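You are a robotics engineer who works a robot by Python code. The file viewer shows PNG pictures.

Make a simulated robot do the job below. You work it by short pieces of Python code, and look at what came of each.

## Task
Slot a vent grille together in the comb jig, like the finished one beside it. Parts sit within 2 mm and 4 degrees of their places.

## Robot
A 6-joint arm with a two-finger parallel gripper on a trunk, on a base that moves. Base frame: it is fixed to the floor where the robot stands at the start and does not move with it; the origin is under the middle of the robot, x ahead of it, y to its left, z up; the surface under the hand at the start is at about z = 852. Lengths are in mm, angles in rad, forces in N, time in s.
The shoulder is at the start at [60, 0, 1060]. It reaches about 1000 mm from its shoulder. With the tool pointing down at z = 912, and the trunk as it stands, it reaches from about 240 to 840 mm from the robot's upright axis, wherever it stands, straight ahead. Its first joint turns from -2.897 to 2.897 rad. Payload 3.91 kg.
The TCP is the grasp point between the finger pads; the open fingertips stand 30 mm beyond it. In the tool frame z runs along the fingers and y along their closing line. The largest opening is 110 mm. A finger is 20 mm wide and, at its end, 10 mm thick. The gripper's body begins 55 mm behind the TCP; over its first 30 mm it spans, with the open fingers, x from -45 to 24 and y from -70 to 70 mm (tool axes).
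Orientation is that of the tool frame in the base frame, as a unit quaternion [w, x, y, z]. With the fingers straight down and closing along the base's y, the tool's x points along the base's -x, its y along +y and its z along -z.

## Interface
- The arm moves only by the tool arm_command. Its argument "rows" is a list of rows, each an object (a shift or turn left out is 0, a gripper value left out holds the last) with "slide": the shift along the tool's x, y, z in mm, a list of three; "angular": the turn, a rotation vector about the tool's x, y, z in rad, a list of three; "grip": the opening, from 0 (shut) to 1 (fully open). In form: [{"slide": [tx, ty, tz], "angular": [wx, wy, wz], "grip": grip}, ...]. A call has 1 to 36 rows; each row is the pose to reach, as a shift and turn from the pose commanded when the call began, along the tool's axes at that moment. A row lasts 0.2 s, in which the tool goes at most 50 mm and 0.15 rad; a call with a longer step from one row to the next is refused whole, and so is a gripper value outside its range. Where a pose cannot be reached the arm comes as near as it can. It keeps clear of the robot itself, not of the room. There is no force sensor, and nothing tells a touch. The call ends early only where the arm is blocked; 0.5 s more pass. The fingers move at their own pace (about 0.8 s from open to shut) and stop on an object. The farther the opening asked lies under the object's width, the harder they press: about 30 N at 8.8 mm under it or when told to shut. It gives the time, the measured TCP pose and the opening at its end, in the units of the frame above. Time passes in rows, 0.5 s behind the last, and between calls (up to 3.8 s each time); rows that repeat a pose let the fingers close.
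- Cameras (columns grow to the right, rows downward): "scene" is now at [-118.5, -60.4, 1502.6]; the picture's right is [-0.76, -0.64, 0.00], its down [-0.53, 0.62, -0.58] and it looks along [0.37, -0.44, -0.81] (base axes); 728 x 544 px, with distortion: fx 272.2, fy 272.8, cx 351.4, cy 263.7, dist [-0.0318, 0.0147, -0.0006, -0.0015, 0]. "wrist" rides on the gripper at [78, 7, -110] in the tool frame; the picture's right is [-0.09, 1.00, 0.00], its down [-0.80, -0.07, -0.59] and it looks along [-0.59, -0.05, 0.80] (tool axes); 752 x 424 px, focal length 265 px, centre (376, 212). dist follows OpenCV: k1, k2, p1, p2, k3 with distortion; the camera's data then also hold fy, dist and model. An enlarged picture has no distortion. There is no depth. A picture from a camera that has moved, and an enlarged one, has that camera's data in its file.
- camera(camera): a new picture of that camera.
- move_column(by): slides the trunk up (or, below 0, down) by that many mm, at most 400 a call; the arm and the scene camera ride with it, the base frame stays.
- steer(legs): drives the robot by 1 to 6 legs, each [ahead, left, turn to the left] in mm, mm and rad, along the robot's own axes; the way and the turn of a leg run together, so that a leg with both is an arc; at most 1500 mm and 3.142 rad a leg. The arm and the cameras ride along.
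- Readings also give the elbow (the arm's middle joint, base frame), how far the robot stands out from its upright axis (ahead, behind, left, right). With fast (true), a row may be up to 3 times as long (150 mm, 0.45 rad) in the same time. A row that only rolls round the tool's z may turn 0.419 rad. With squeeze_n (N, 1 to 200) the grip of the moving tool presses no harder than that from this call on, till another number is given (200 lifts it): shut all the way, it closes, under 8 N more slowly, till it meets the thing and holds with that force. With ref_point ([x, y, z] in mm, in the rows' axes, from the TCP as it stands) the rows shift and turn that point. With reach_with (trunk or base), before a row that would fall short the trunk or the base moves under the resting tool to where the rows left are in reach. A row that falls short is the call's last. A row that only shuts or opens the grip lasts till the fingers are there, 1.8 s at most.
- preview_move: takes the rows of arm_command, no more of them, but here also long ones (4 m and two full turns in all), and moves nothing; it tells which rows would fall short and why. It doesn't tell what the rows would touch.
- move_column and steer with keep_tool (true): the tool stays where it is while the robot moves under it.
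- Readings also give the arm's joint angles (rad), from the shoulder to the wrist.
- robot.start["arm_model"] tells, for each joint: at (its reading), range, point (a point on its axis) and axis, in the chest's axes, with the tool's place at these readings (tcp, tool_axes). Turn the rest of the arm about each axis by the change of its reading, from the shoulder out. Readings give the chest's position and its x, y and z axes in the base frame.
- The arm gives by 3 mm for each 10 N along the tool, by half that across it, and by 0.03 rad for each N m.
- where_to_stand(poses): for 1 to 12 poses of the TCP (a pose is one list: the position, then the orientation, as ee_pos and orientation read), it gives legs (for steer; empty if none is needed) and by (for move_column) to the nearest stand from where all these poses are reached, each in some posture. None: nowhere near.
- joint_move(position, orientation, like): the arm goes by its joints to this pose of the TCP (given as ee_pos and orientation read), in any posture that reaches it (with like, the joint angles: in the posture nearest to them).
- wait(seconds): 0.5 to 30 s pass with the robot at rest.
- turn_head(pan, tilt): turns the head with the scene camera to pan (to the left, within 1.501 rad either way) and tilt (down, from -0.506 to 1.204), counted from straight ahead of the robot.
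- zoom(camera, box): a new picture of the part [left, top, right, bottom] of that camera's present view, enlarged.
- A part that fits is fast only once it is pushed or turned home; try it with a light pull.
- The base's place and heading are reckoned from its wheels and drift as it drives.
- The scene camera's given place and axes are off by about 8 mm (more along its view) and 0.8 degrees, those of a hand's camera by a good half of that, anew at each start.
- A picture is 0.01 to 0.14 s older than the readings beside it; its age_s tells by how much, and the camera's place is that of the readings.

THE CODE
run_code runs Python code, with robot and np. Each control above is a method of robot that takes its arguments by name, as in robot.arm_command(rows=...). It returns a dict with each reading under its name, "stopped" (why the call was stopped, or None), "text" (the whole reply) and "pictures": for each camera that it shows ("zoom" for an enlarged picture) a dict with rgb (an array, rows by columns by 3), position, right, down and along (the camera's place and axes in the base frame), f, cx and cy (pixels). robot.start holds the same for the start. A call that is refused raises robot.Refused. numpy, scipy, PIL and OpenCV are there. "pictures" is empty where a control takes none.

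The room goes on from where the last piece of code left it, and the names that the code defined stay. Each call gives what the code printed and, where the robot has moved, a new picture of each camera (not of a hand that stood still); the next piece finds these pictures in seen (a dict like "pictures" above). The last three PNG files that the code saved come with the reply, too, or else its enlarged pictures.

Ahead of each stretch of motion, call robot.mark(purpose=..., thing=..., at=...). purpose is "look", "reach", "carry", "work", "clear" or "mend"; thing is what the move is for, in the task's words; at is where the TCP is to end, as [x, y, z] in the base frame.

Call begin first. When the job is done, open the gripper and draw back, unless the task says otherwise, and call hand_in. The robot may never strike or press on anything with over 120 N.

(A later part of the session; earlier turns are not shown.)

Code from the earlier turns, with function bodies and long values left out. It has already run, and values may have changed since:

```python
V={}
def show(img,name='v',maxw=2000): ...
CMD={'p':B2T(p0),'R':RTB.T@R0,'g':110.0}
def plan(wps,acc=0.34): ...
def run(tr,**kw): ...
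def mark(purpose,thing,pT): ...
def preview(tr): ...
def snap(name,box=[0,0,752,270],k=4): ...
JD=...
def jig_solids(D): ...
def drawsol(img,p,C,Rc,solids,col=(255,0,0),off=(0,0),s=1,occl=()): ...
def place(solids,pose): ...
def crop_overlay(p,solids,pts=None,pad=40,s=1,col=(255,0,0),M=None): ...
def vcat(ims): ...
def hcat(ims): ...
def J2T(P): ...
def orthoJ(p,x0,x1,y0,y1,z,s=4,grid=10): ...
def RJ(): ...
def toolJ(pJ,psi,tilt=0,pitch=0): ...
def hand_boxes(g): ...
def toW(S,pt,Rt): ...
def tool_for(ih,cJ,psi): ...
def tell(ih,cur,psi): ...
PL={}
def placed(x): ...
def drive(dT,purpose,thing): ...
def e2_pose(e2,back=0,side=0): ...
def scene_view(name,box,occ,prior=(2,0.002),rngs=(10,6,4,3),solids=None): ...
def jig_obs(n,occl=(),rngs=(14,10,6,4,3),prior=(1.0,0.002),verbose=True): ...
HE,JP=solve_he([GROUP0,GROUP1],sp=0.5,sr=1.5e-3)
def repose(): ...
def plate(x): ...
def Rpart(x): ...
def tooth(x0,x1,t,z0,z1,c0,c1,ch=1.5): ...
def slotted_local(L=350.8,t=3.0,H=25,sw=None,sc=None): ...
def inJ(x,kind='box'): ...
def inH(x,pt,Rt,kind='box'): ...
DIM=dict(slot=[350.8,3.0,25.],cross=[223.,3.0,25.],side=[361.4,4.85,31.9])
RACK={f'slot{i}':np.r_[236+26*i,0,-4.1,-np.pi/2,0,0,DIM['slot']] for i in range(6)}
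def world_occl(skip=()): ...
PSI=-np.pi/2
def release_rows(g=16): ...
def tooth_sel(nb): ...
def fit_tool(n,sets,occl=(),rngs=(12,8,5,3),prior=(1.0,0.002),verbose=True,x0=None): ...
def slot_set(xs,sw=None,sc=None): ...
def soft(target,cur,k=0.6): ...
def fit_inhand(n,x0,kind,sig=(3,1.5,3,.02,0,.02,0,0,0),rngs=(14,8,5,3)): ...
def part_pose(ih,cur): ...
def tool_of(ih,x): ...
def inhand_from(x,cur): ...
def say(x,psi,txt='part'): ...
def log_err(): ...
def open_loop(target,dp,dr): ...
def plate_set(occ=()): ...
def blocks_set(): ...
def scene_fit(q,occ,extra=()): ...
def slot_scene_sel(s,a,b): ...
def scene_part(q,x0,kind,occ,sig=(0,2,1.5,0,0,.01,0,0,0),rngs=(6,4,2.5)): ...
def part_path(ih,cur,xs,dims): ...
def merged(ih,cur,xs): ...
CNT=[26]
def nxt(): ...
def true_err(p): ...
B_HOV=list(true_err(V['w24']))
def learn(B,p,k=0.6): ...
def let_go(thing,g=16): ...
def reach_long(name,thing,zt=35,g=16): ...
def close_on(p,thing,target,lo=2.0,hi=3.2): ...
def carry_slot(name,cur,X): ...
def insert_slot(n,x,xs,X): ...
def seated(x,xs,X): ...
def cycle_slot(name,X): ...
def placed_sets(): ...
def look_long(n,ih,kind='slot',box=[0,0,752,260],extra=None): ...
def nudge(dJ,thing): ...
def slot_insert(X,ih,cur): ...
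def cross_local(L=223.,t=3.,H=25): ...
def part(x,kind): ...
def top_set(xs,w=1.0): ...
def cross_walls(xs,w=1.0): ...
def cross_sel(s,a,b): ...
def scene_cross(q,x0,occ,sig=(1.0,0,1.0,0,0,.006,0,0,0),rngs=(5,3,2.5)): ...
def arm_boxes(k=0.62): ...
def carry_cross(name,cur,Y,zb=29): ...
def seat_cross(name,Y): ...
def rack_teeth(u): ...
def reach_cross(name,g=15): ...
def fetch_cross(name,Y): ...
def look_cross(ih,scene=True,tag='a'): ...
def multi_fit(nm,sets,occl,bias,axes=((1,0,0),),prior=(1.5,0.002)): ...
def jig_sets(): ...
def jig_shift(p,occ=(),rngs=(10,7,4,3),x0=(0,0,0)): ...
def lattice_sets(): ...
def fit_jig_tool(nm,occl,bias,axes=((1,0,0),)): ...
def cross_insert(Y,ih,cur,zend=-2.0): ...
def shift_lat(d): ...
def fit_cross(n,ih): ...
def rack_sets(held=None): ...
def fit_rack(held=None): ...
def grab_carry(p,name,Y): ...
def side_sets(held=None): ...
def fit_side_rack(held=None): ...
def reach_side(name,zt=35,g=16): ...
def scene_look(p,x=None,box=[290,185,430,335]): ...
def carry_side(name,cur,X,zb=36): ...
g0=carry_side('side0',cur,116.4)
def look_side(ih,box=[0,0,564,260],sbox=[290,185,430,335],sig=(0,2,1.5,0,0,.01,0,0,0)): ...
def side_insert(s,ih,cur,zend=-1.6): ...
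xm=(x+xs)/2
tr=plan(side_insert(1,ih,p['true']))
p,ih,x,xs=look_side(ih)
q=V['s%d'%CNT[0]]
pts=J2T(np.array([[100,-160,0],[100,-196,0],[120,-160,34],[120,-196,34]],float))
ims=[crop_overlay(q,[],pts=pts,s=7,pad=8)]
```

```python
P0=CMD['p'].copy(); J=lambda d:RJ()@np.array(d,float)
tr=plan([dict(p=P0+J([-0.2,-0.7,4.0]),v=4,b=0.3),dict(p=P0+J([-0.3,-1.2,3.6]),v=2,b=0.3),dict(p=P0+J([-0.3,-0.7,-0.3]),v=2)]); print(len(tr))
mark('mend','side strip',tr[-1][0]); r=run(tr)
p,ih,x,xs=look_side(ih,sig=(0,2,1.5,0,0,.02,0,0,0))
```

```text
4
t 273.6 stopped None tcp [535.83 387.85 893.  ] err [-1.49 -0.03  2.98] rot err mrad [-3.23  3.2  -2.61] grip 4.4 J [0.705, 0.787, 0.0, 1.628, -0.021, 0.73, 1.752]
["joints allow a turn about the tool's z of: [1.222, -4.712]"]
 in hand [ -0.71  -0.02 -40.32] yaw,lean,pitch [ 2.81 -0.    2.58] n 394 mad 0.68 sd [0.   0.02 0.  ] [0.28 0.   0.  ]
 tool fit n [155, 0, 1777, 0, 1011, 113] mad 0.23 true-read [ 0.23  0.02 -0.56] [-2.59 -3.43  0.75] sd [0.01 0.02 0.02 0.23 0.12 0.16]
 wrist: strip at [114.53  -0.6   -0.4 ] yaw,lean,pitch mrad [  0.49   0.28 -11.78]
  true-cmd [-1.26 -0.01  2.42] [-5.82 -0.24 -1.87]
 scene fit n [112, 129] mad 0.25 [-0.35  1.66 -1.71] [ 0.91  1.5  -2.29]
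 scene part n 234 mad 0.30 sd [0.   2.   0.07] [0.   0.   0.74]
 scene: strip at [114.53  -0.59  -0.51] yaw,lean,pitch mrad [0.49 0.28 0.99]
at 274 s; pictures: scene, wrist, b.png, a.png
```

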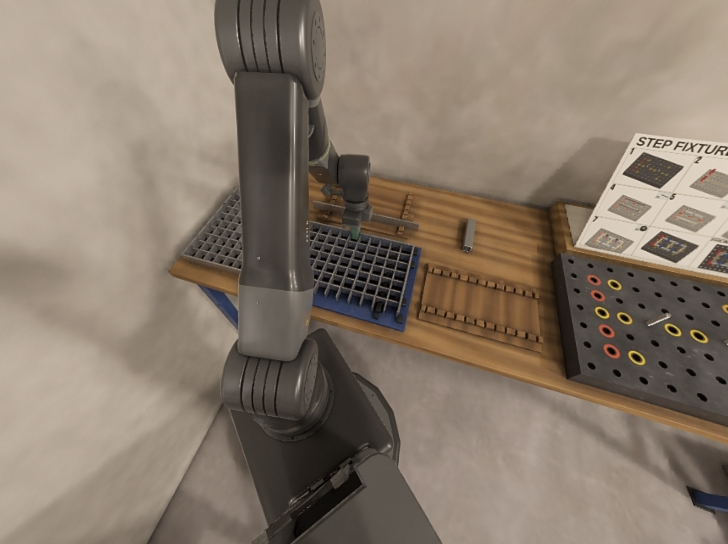

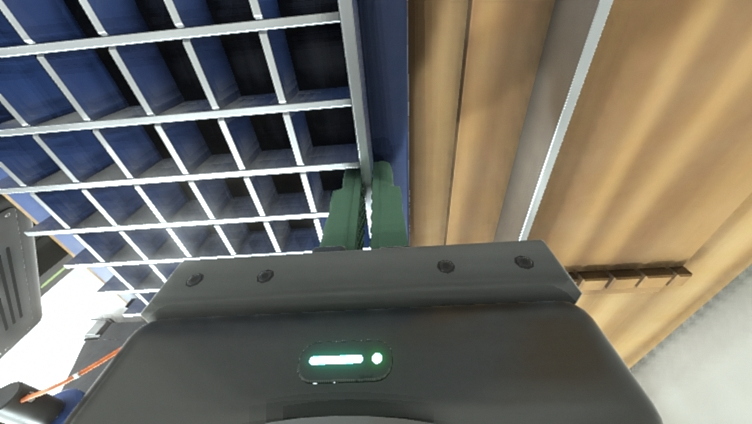

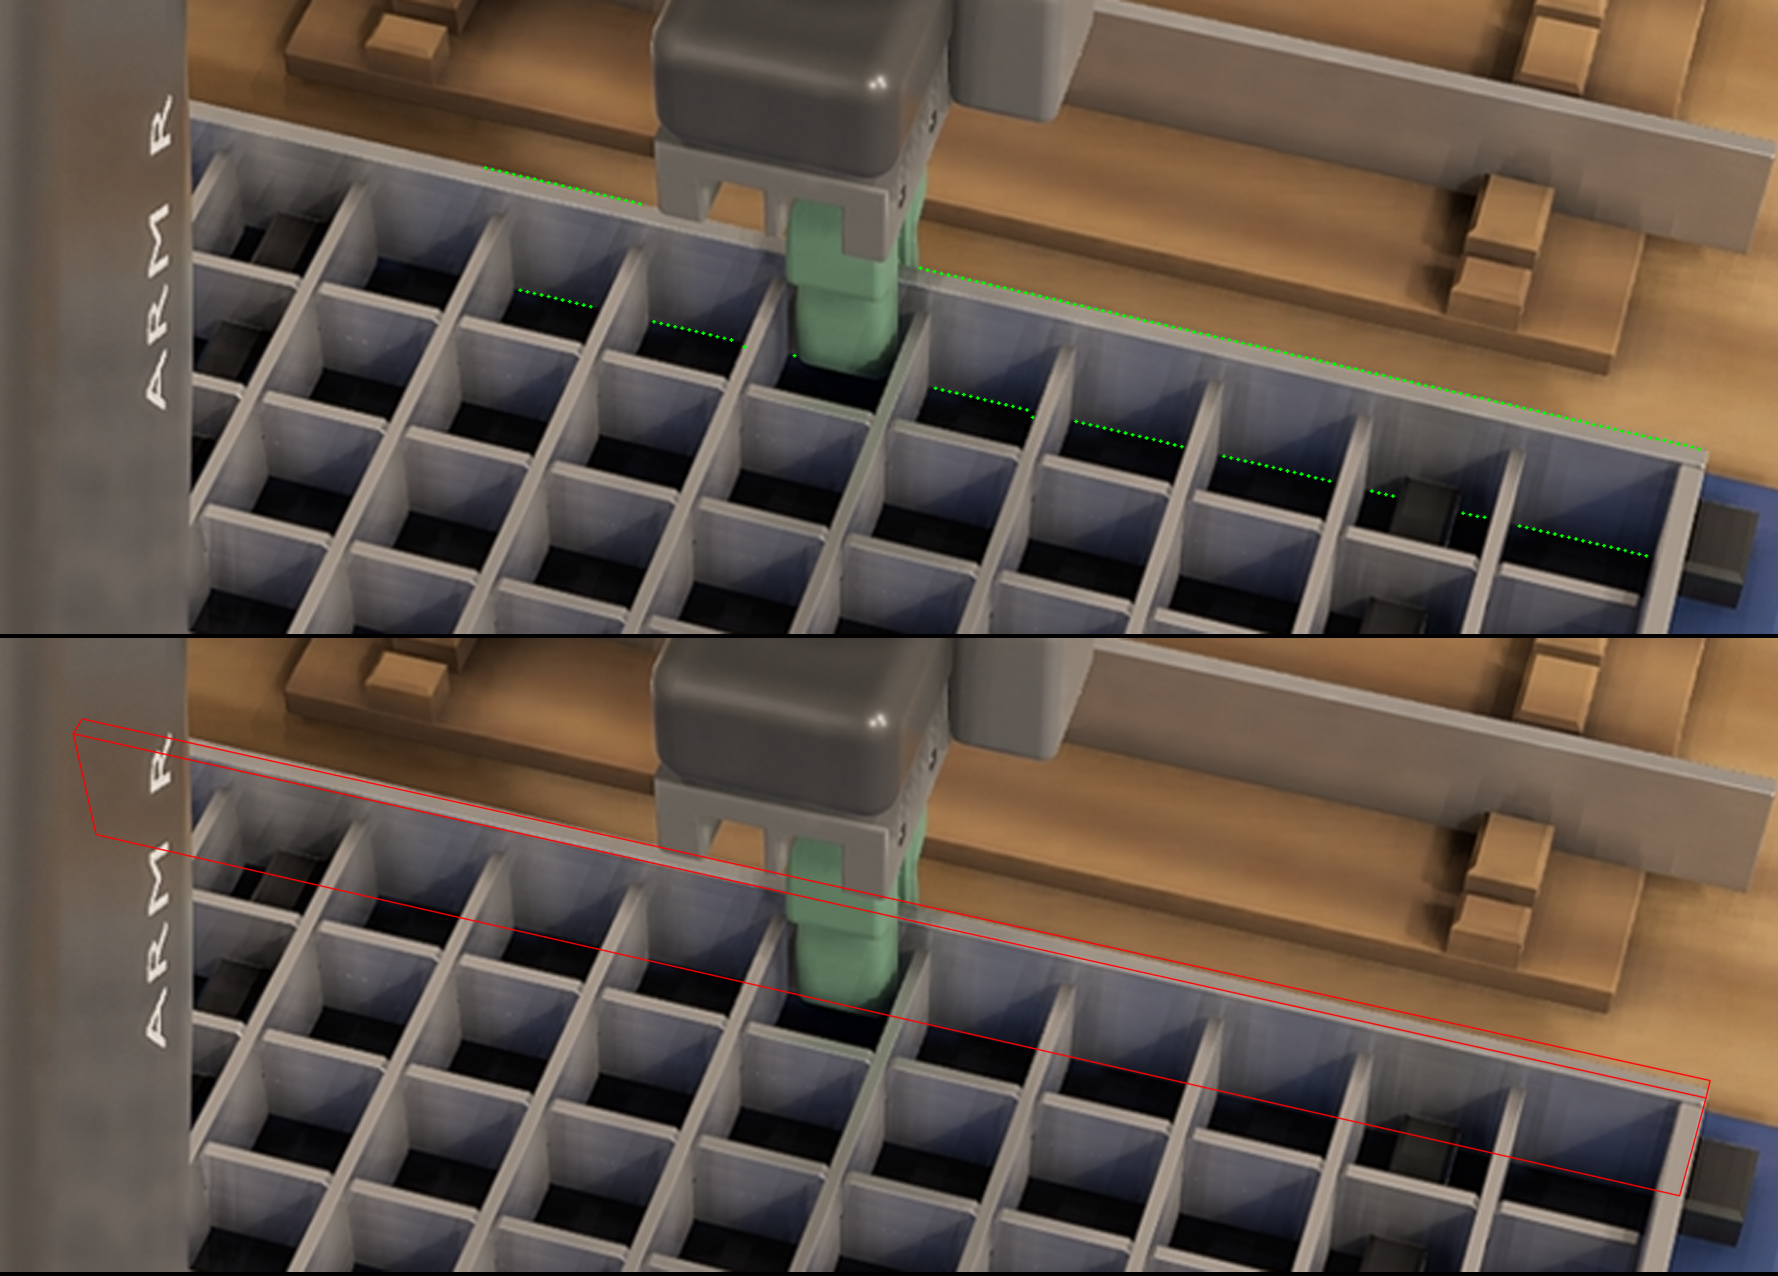

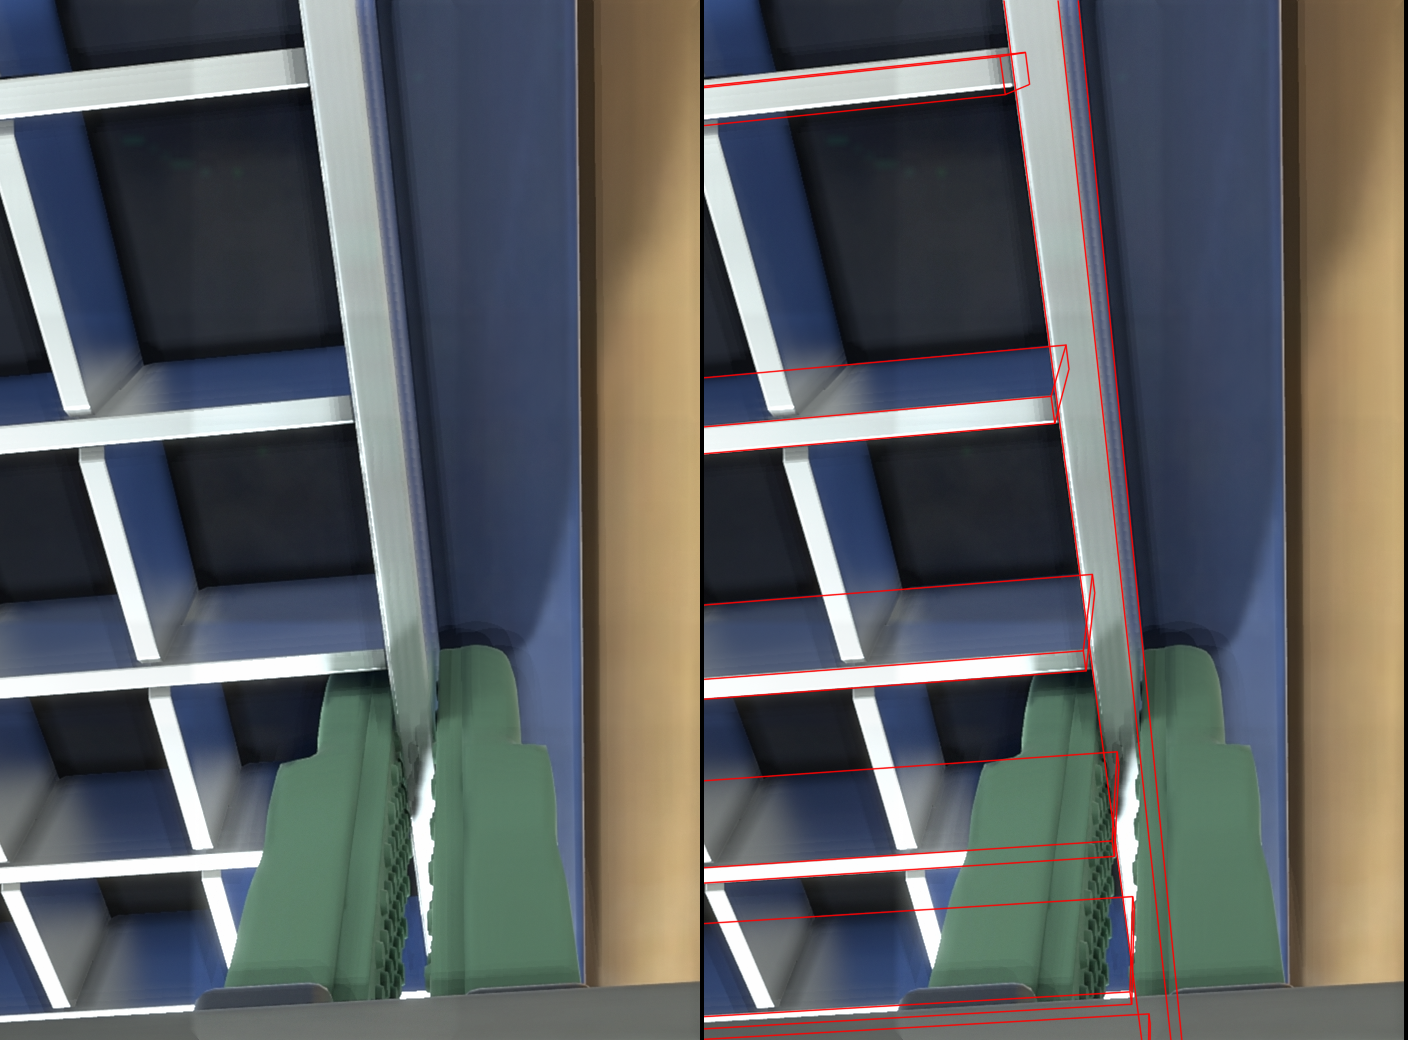

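```python
PL['side0']=np.r_[114.25,-0.1,0,PSI,0,0,DIM['side']]
let_go('side strip',16)
tr,w=reach_side('side1'); mark('reach','side strip',w['p']); r=run(tr); assert not r['stopped']
p=fit_side_rack()
q,occ=scene_look(p)
xs,Mq=scene_part(q,RACK['side1'],'box',occ+world_occl(skip=('side1',)),sig=(0.3,2,0.3,0,0,0,0,0,0)); say(xs,PSI,'side1')
xs,Mq=scene_part(q,PL['side0'],'box',occ+world_occl(skip=('side0',))+place(jig_solids(JD),JP),sig=(0.1,1,1,0,0,.01,0,0,0)); say(xs,PSI,'side0')
img=p['rgb'].copy(); drawsol(img,p,*p['pose'],[placed(v) for k,v in list(PL.items())+list(RACK.items()) if k.startswith(('cross','side'))]); show(img,'a'); show(q['rgb'],'b')
w=open_loop(toolJ([-116.4,0,78],PSI),*B_HOV)
preview(plan([dict(p=CMD['p']+[0,0,50]),dict(p=w['p'],R=w['R']),dict(p=w['p']-[0,0,42])]))
```

```text
t 274.4 stopped None tcp [537.14 388.31 891.5 ] err [-0.18  0.44  1.48] rot err mrad [ 5.14  8.68 -2.64] grip 16.5 J [0.707, 0.789, 0.0, 1.625, -0.01, 0.733, 1.742]
["joints allow a turn about the tool's z of: [1.222, -4.712]"]
t 276.6 stopped None tcp [630.39 388.37 887.  ] err [-1.93 -0.14 -0.09] rot err mrad [ 4.89  2.38 -2.55] grip 16.5 J [0.735, 0.932, 0.0, 1.309, -0.003, 0.901, 1.709]
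["joints allow a turn about the tool's z of: [1.222, -4.712]"]
 tool fit n [0, 0, 796, 256, 585, 157] mad 0.29 true-read [ 0.31 -0.4   0.33] [ 1.65  1.87 -1.9 ] sd [0.03 0.06 0.07 0.4  0.32 0.38]
 tool at [209.17  -0.98  34.8 ] true-cmd [-1.63 -0.55  0.25] [ 6.53  4.25 -4.45]
 scene fit n [115, 128] mad 0.24 [-0.38  1.6  -1.75] [ 0.94  1.55 -2.2 ]
 scene part n 275 mad 0.22 sd [0.21 0.16 0.21] [0. 0. 0.]
 side1 at [209.93   0.11  -4.42] yaw,lean,pitch mrad [0. 0. 0.]
 scene part n 266 mad 0.34 sd [0.1  1.   0.13] [0.   0.   0.77]
 side0 at [114.28  -0.1   -0.41] yaw,lean,pitch mrad [ 0.    0.   -0.32]
13 rows; every row is in reach
at 277 s; pictures: scene, wrist, a.png, b.png
```

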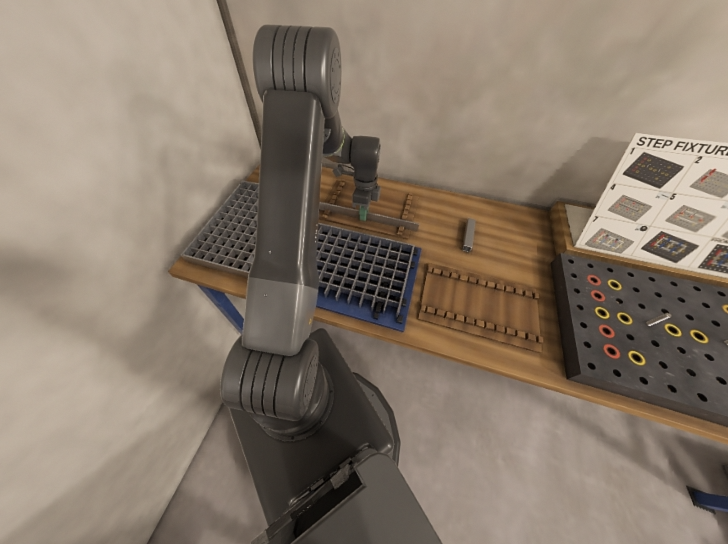

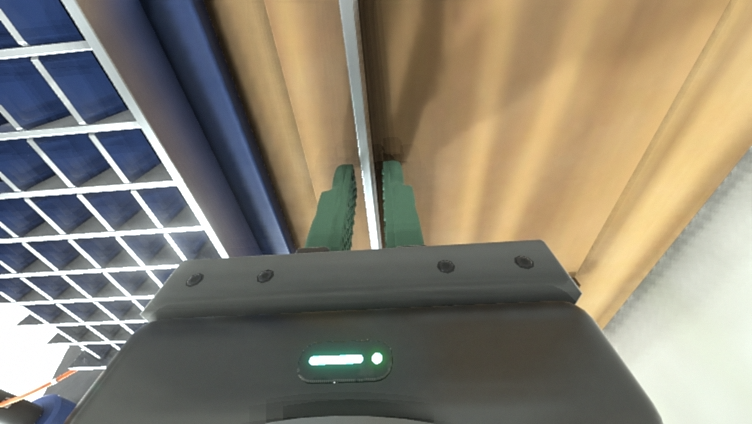

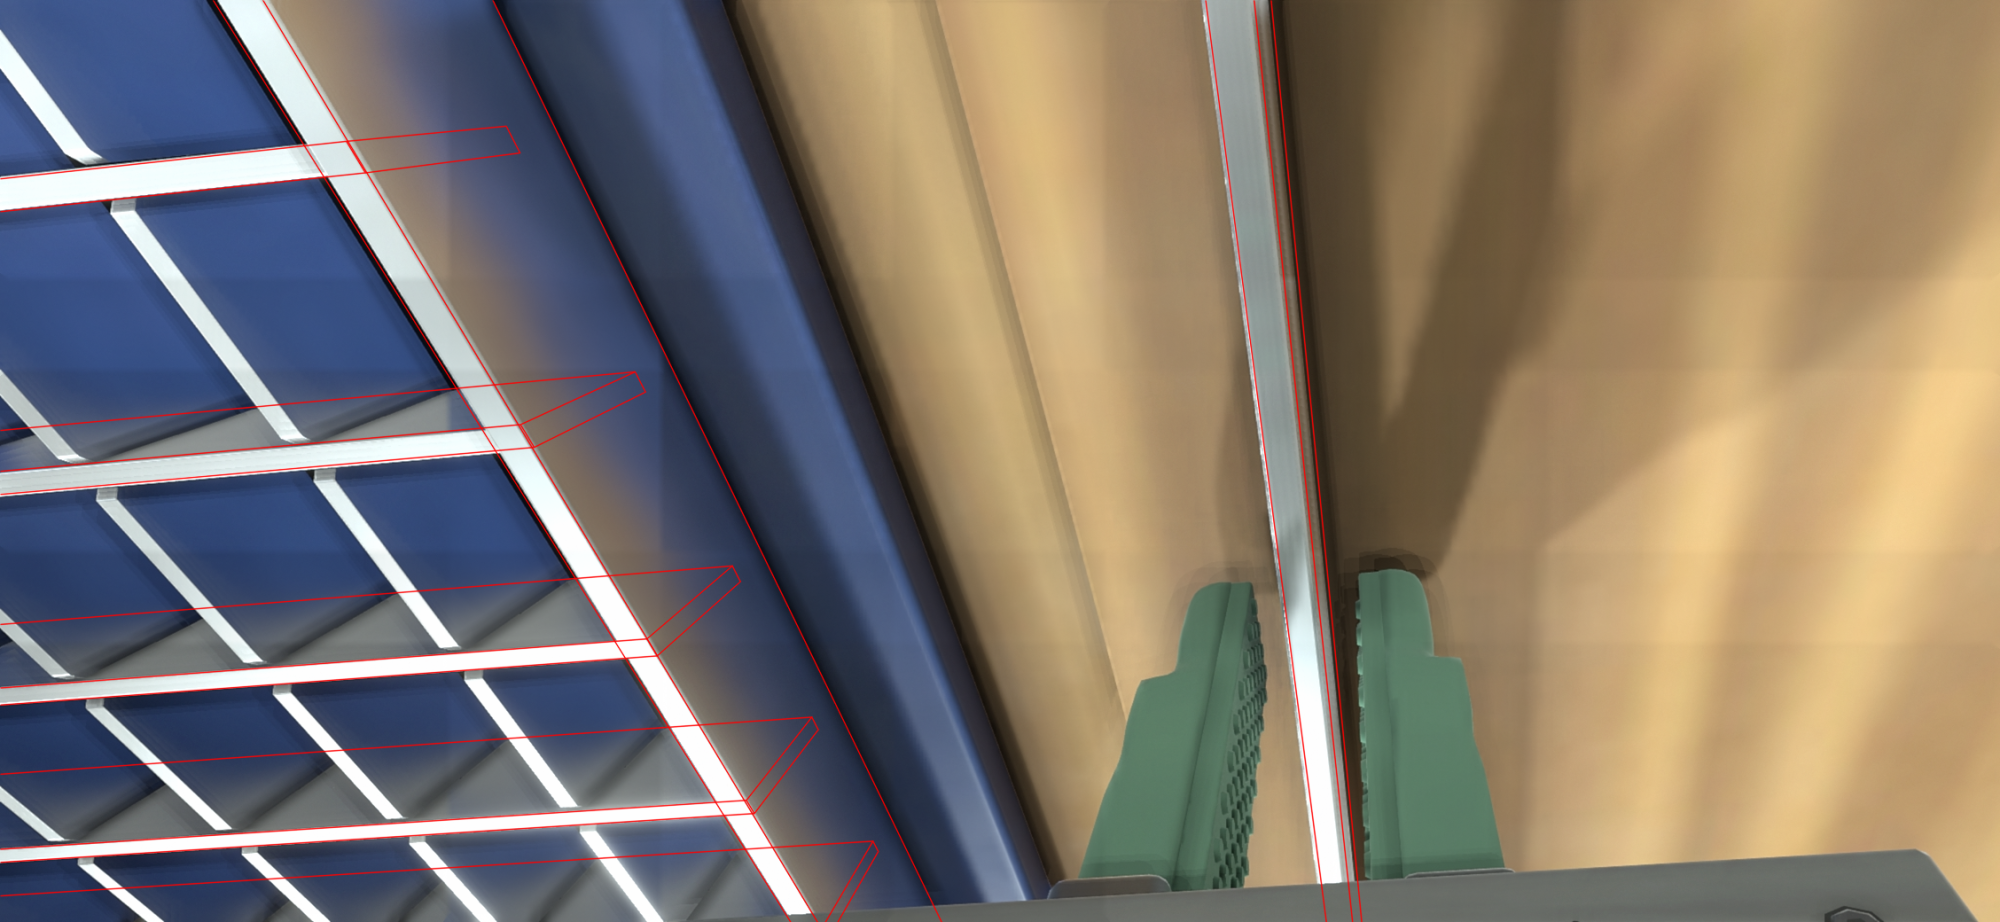

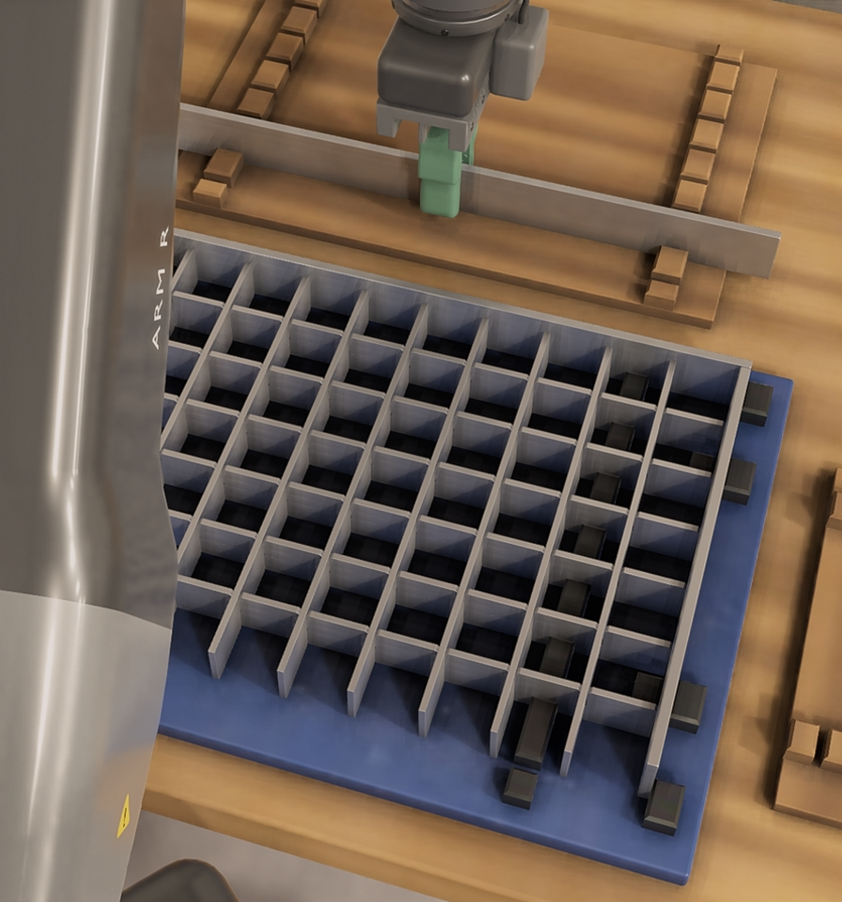

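```python
close_on(p,'side strip',J2T([209.9,-0.6,35]),lo=3.5,hi=5.2)
p=fit_side_rack('side1'); cur=p['true']
PT=0.014
def carry_side(name,cur,X,zb=38.5):
    g0=inhand_from(RACK[name],cur); g0[0]-=0.3; g0[1]=0.0; g0[3]=0.0026; g0[4]=0; say(g0,0,'in hand guess')
    hov=np.r_[X,0.9,zb,PSI,0,PT,DIM['side']]; w=open_loop(tool_of(g0,hov),*B_HOV)
    up=J2T([0,0,-g0[2]+50])[2]
    tr=plan([dict(p=np.r_[CMD['p'][:2],up],v=20,b=14),dict(p=np.r_[w['p'][:2],up],R=w['R'],v=40,b=8),dict(p=w['p'],v=8)])
    RACK.pop(name); mark('carry','side strip',w['p']); r=run(tr); assert not r['stopped'] and r['grip_width']>3.3
    return g0
g0=carry_side('side1',cur,-115.8)
p,ih,x,xs=look_side(g0,box=[188,0,752,260],sbox=[285,200,425,345])
```

```text
t 277.8 stopped None tcp [630.17 388.42 887.1 ] err [-2.15 -0.09  0.01] rot err mrad [ 5.57  4.26 -2.56] grip 4.5 J [0.735, 0.932, 0.0, 1.307, -0.003, 0.902, 1.709]
["joints allow a turn about the tool's z of: [1.222, -4.712]"]
 tool fit n [130, 0, 819, 192, 484] mad 0.32 true-read [2.2  0.5  2.93] [ 1.18 -5.86 -1.39] sd [0.03 0.07 0.07 0.44 0.32 0.38]
 tool at [210.84  -0.04  37.5 ] true-cmd [0.05 0.41 2.95] [ 6.76 -1.61 -3.93]
 in hand guess at [ -0.36   0.   -41.6 ] yaw,lean,pitch mrad [2.6  0.   0.53]
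t 281.8 stopped None tcp [306.07 388.21 931.7 ] err [-0.72  0.05 -0.16] rot err mrad [6.28 1.74 0.43] grip 4.5 J [0.567, 0.372, 0.0, 2.269, 0.026, 0.499, 1.852]
["joints allow a turn about the tool's z of: [1.047, -4.887]"]
 in hand [ -0.36   0.18 -41.6 ] yaw,lean,pitch [6.1  0.   0.53] n 379 mad 0.70 sd [0.   0.02 0.  ] [0.28 0.   0.  ]
 tool fit n [83, 0, 1868, 172, 1580] mad 0.35 true-read [-1.41 -0.64  0.78] [-2.56 -0.97 -1.62] sd [0.01 0.03 0.04 0.26 0.2  0.14]
 wrist: strip at [-116.63    0.6    38.42] yaw,lean,pitch mrad [ 3.33  1.23 12.68]
  true-cmd [-2.13 -0.59  0.62] [ 3.72  0.76 -1.19]
 scene fit n [94, 136] mad 0.20 [-0.16  1.18 -2.75] [ 0.58  0.98 -2.43]
 scene part n 284 mad 0.24 sd [0.   0.16 0.13] [0.   0.   1.16]
 scene: strip at [-116.63    0.47   40.28] yaw,lean,pitch mrad [ 3.33  1.23 21.13]
at 282 s; pictures: scene, wrist, b.png, a.png
```

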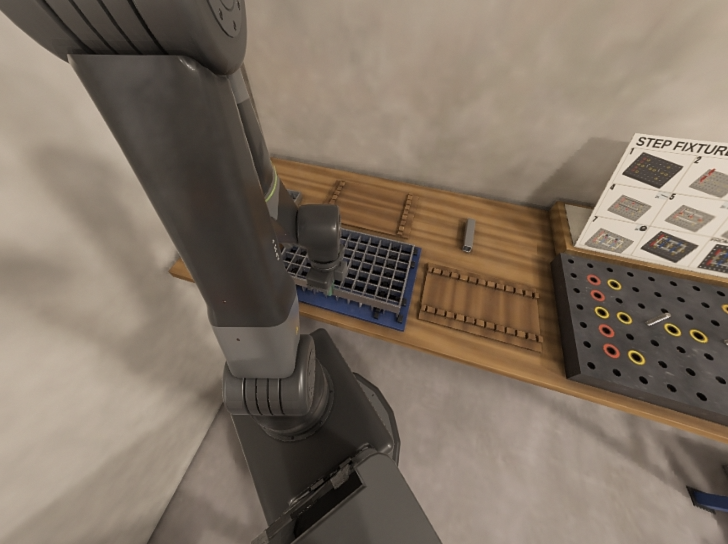

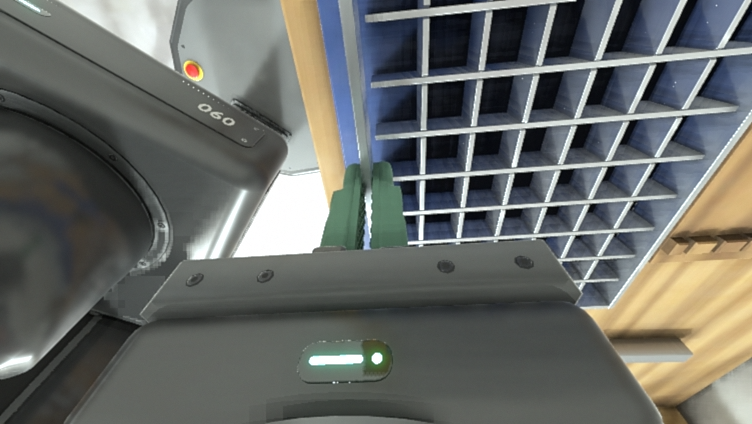

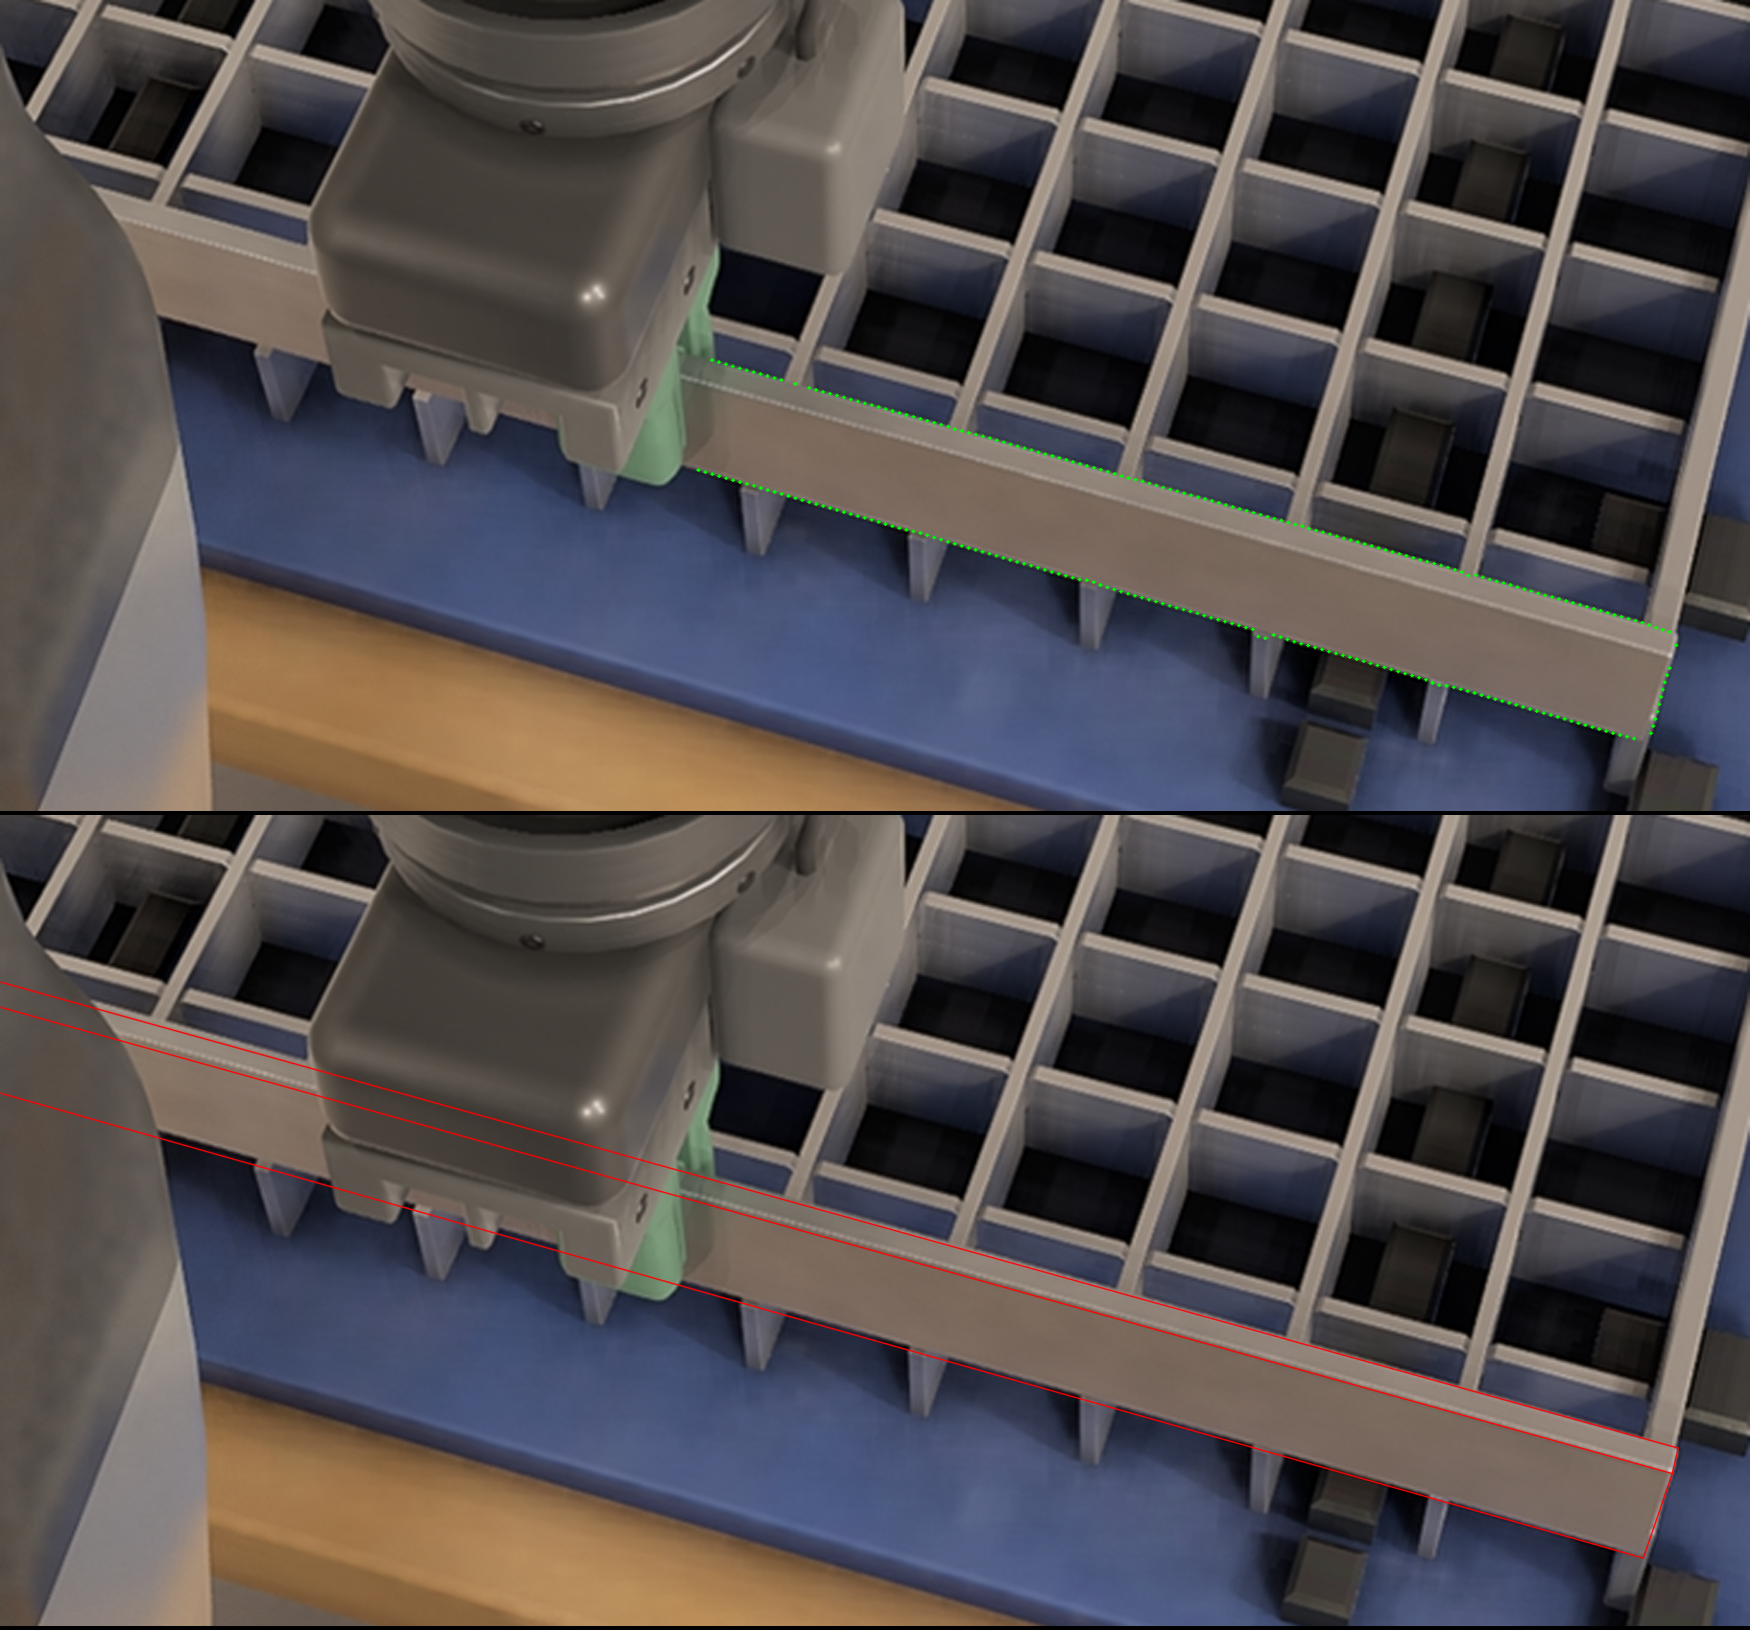

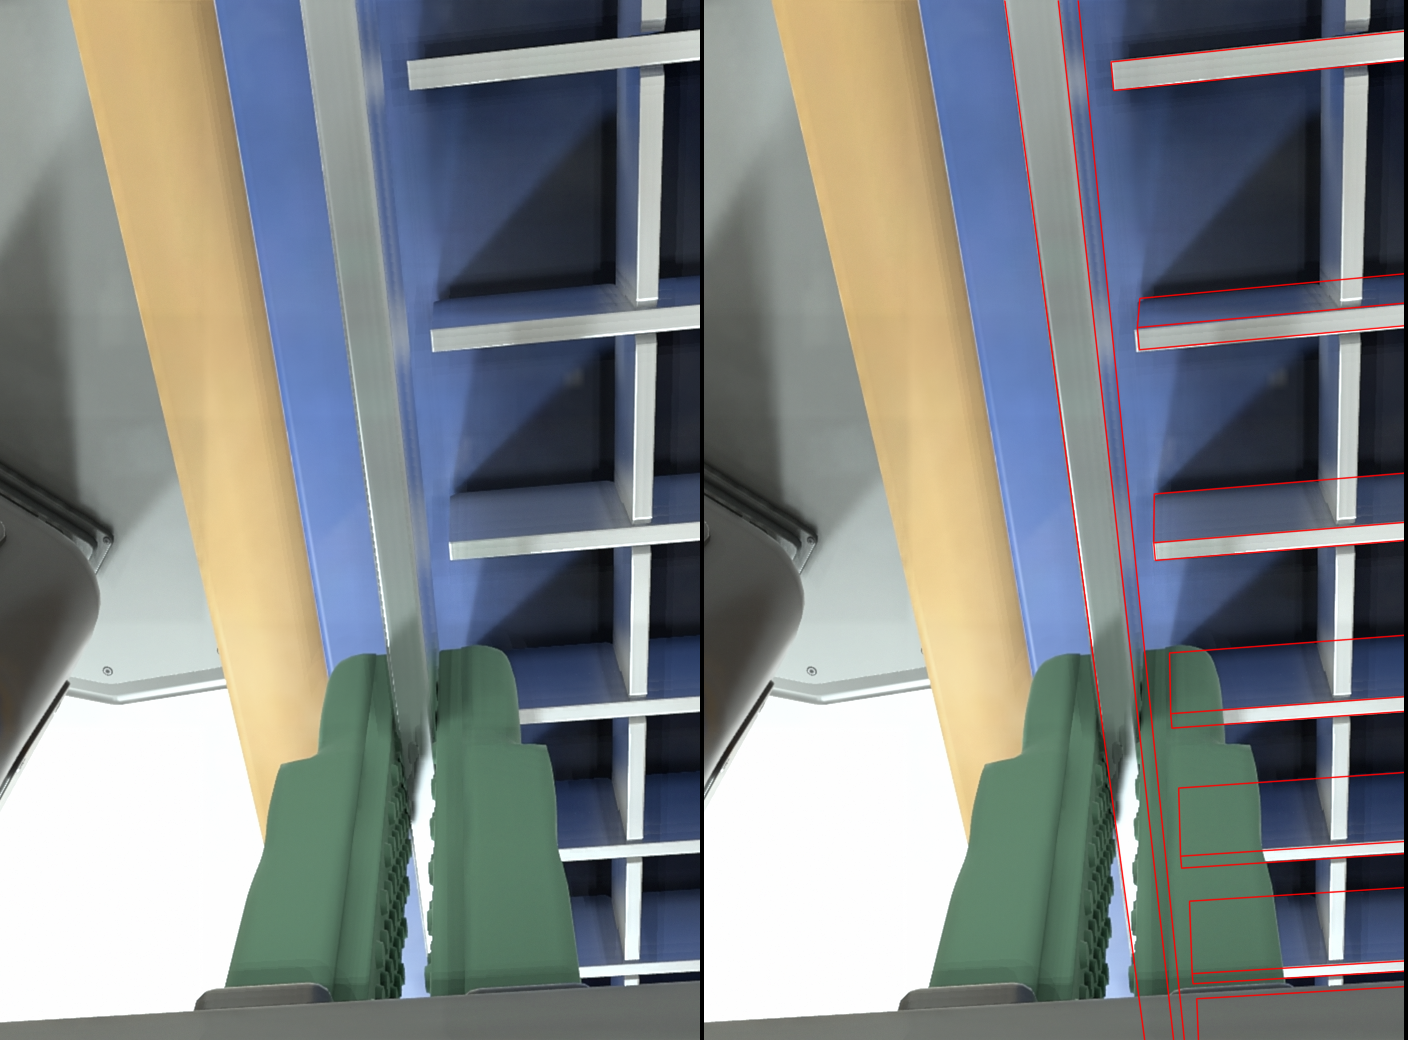

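```python
nm='w%d'%CNT[0]; q=V['s%d'%CNT[0]]; occ=toW(hand_boxes(5),*p['true'])+arm_boxes(0.6)
pre=V['w%d'%(CNT[0]-2)]
g=inhand_from(np.r_[210.0,0.1,-4.1,PSI,0,0,DIM['side']],pre['true']); say(g,0,'from the pre-close fit')
ih=g.copy(); ih[1]=0; ih[3]=0.0026; ih[4]=0
ih,M,pp=fit_inhand(nm,ih,'box',sig=(0,1.5,0,.02,0,0,0,0,0),rngs=(8,5,3))
x=part_pose(ih,p['true']); say(x,PSI,'wrist')
xs,Mq=scene_part(q,x,'box',occ+world_occl()+place(jig_solids(JD),JP),sig=(0,2,1.5,0,0,.01,0,0,0)); say(xs,PSI,'scene')
xs2,Mq=scene_part(q,x,'box',occ+world_occl()+place(jig_solids(JD),JP),sig=(1,2,0,0.01,0,0,0,0,0)); say(xs2,PSI,'scene (x,yaw free)')
show(crop_overlay(q,inJ(x),pts=np.vstack(inJ(xs)),s=2.4,pad=30,M=Mq),'b')
show(orthoJ(q,-125,-100,-195,-165,x[2]+31.9-0.014*180,s=25,grid=2),'a')
```

```text
from the pre-close fit at [ -1.11   0.89 -38.9 ] yaw,lean,pitch mrad [4.94 1.55 0.72]
 in hand [ -1.11   0.44 -38.9 ] yaw,lean,pitch [6.94 0.   0.72] n 380 mad 0.75 sd [0.   0.02 0.  ] [0.27 0.   0.  ]
 wrist at [-116.38    1.32   41.13] yaw,lean,pitch mrad [ 4.17  1.24 12.87]
 scene part n 289 mad 0.21 sd [0.   0.16 0.11] [0.   0.   1.05]
 scene at [-116.38    0.49   39.83] yaw,lean,pitch mrad [ 4.17  1.24 22.98]
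 scene part n 289 mad 0.30 sd [0.06 0.15 0.  ] [0.58 0.   0.  ]
 scene (x,yaw free) at [-117.04    0.41   41.13] yaw,lean,pitch mrad [-1.36  1.24 12.87]
at 282 s; pictures: b.png, a.png
```

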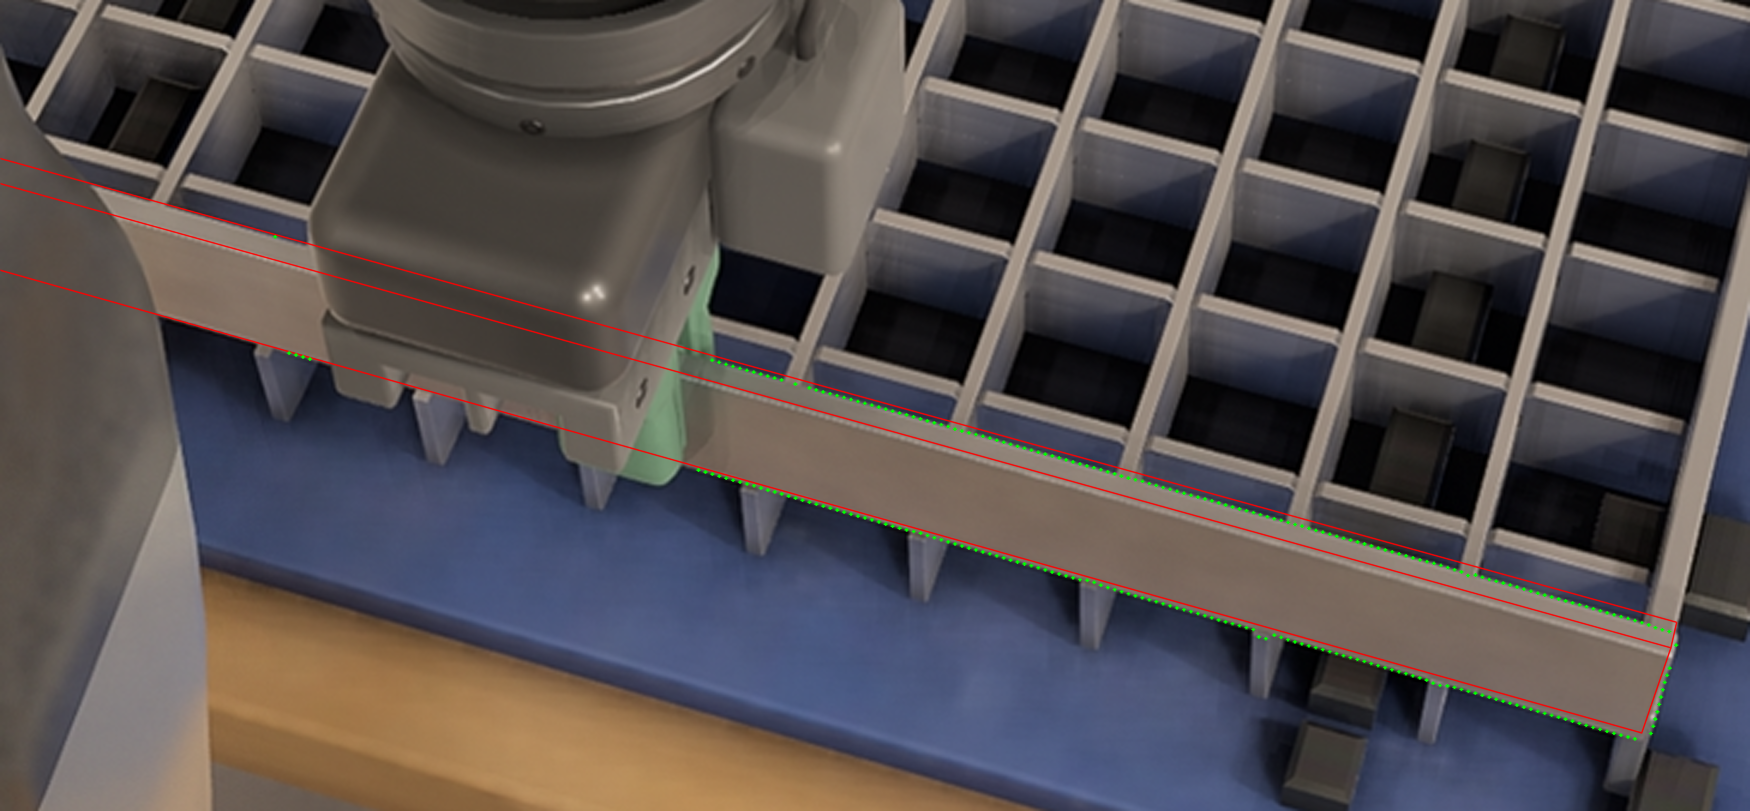

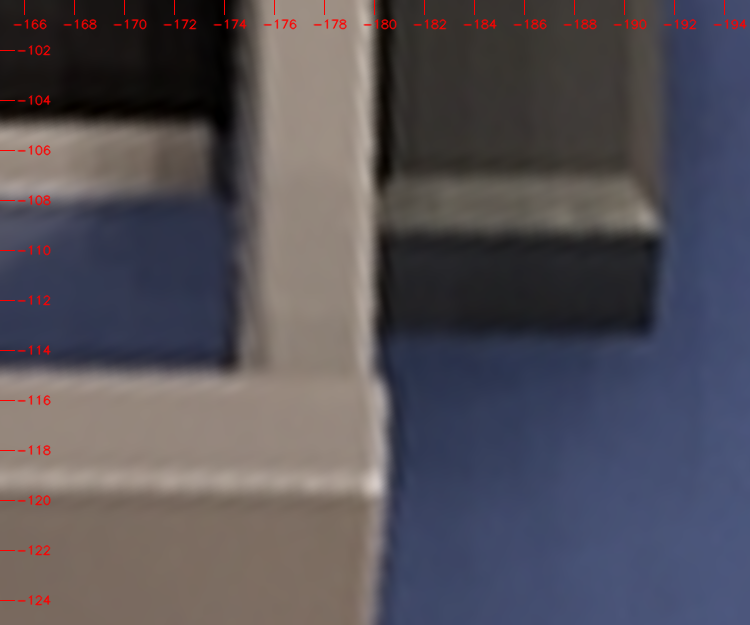

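```python
xm=np.r_[-116.85,0.45,40.7,PSI-0.0005,0.0012,0.0135,DIM['side']]; ih=inhand_from(xm,p['true']); say(ih,0,'in hand')
a=[PSI,0.0005]
tr=plan(part_path(ih,p['true'],[([-115.9,0.7,34,*a,0.018],5,1),([-115.7,0.7,21,*a,0.018],6,2),([-114.4,0.7,14.5,*a,0.018],4,1),([-114.15,0.7,10.4,*a,0.018],3,0.5),([-114.1,-0.8,8.4,*a,0.018],1.6,0.5),([-114.05,-0.8,4.5,*a,0.012],3,1),([-114.0,-0.5,-1.8,*a,0.0],3.5,0)],DIM['side']))
print(len(tr)); mark('carry','side strip',tr[-1][0]); r=run(tr)
p,ih2,x,xs=look_side(ih,box=[188,0,752,260],sbox=[285,200,425,345],sig=(0,2,1.5,0,0,.02,0,0,0))
say(part_pose(ih,p['true']),PSI,'with the held grasp')
```

```text
in hand at [ -0.23  -0.04 -39.32] yaw,lean,pitch mrad [2.27 0.01 1.34]
12
t 284.5 stopped None tcp [307.57 387.21 891.4 ] err [-2.1  -0.46  2.03] rot err mrad [ 4.74  6.55 -2.  ] grip 4.5 J [0.562, 0.539, 0.0, 2.29, 0.002, 0.318, 1.878]
["joints allow a turn about the tool's z of: [1.047, -4.887]"]
 in hand [ -0.23   0.39 -39.32] yaw,lean,pitch [6.29 0.01 1.34] n 372 mad 0.73 sd [0.   0.02 0.  ] [0.29 0.   0.  ]
 tool fit n [95, 0, 1719, 26, 1395] mad 0.41 true-read [-0.79 -0.15 -0.38] [-0.33 -4.49  1.25] sd [0.01 0.02 0.04 0.27 0.23 0.14]
 wrist: strip at [-114.38   -0.49   -0.77] yaw,lean,pitch mrad [ 4.5  -0.81  0.7 ]
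  true-cmd [-2.89 -0.61  1.65] [ 4.41  2.05 -0.74]
 scene fit n [92, 134] mad 0.23 [-0.1   1.44 -2.47] [ 0.77  0.96 -2.56]
 scene part n 257 mad 0.24 sd [0.   0.16 0.14] [0.  0.  1.3]
 scene: strip at [-114.38   -0.25   -1.02] yaw,lean,pitch mrad [ 4.5  -0.81  8.01]
 with the held grasp at [-114.81   -0.49   -0.77] yaw,lean,pitch mrad [ 0.47 -0.81  0.69]
at 284 s; pictures: scene, wrist, b.png, a.png
```

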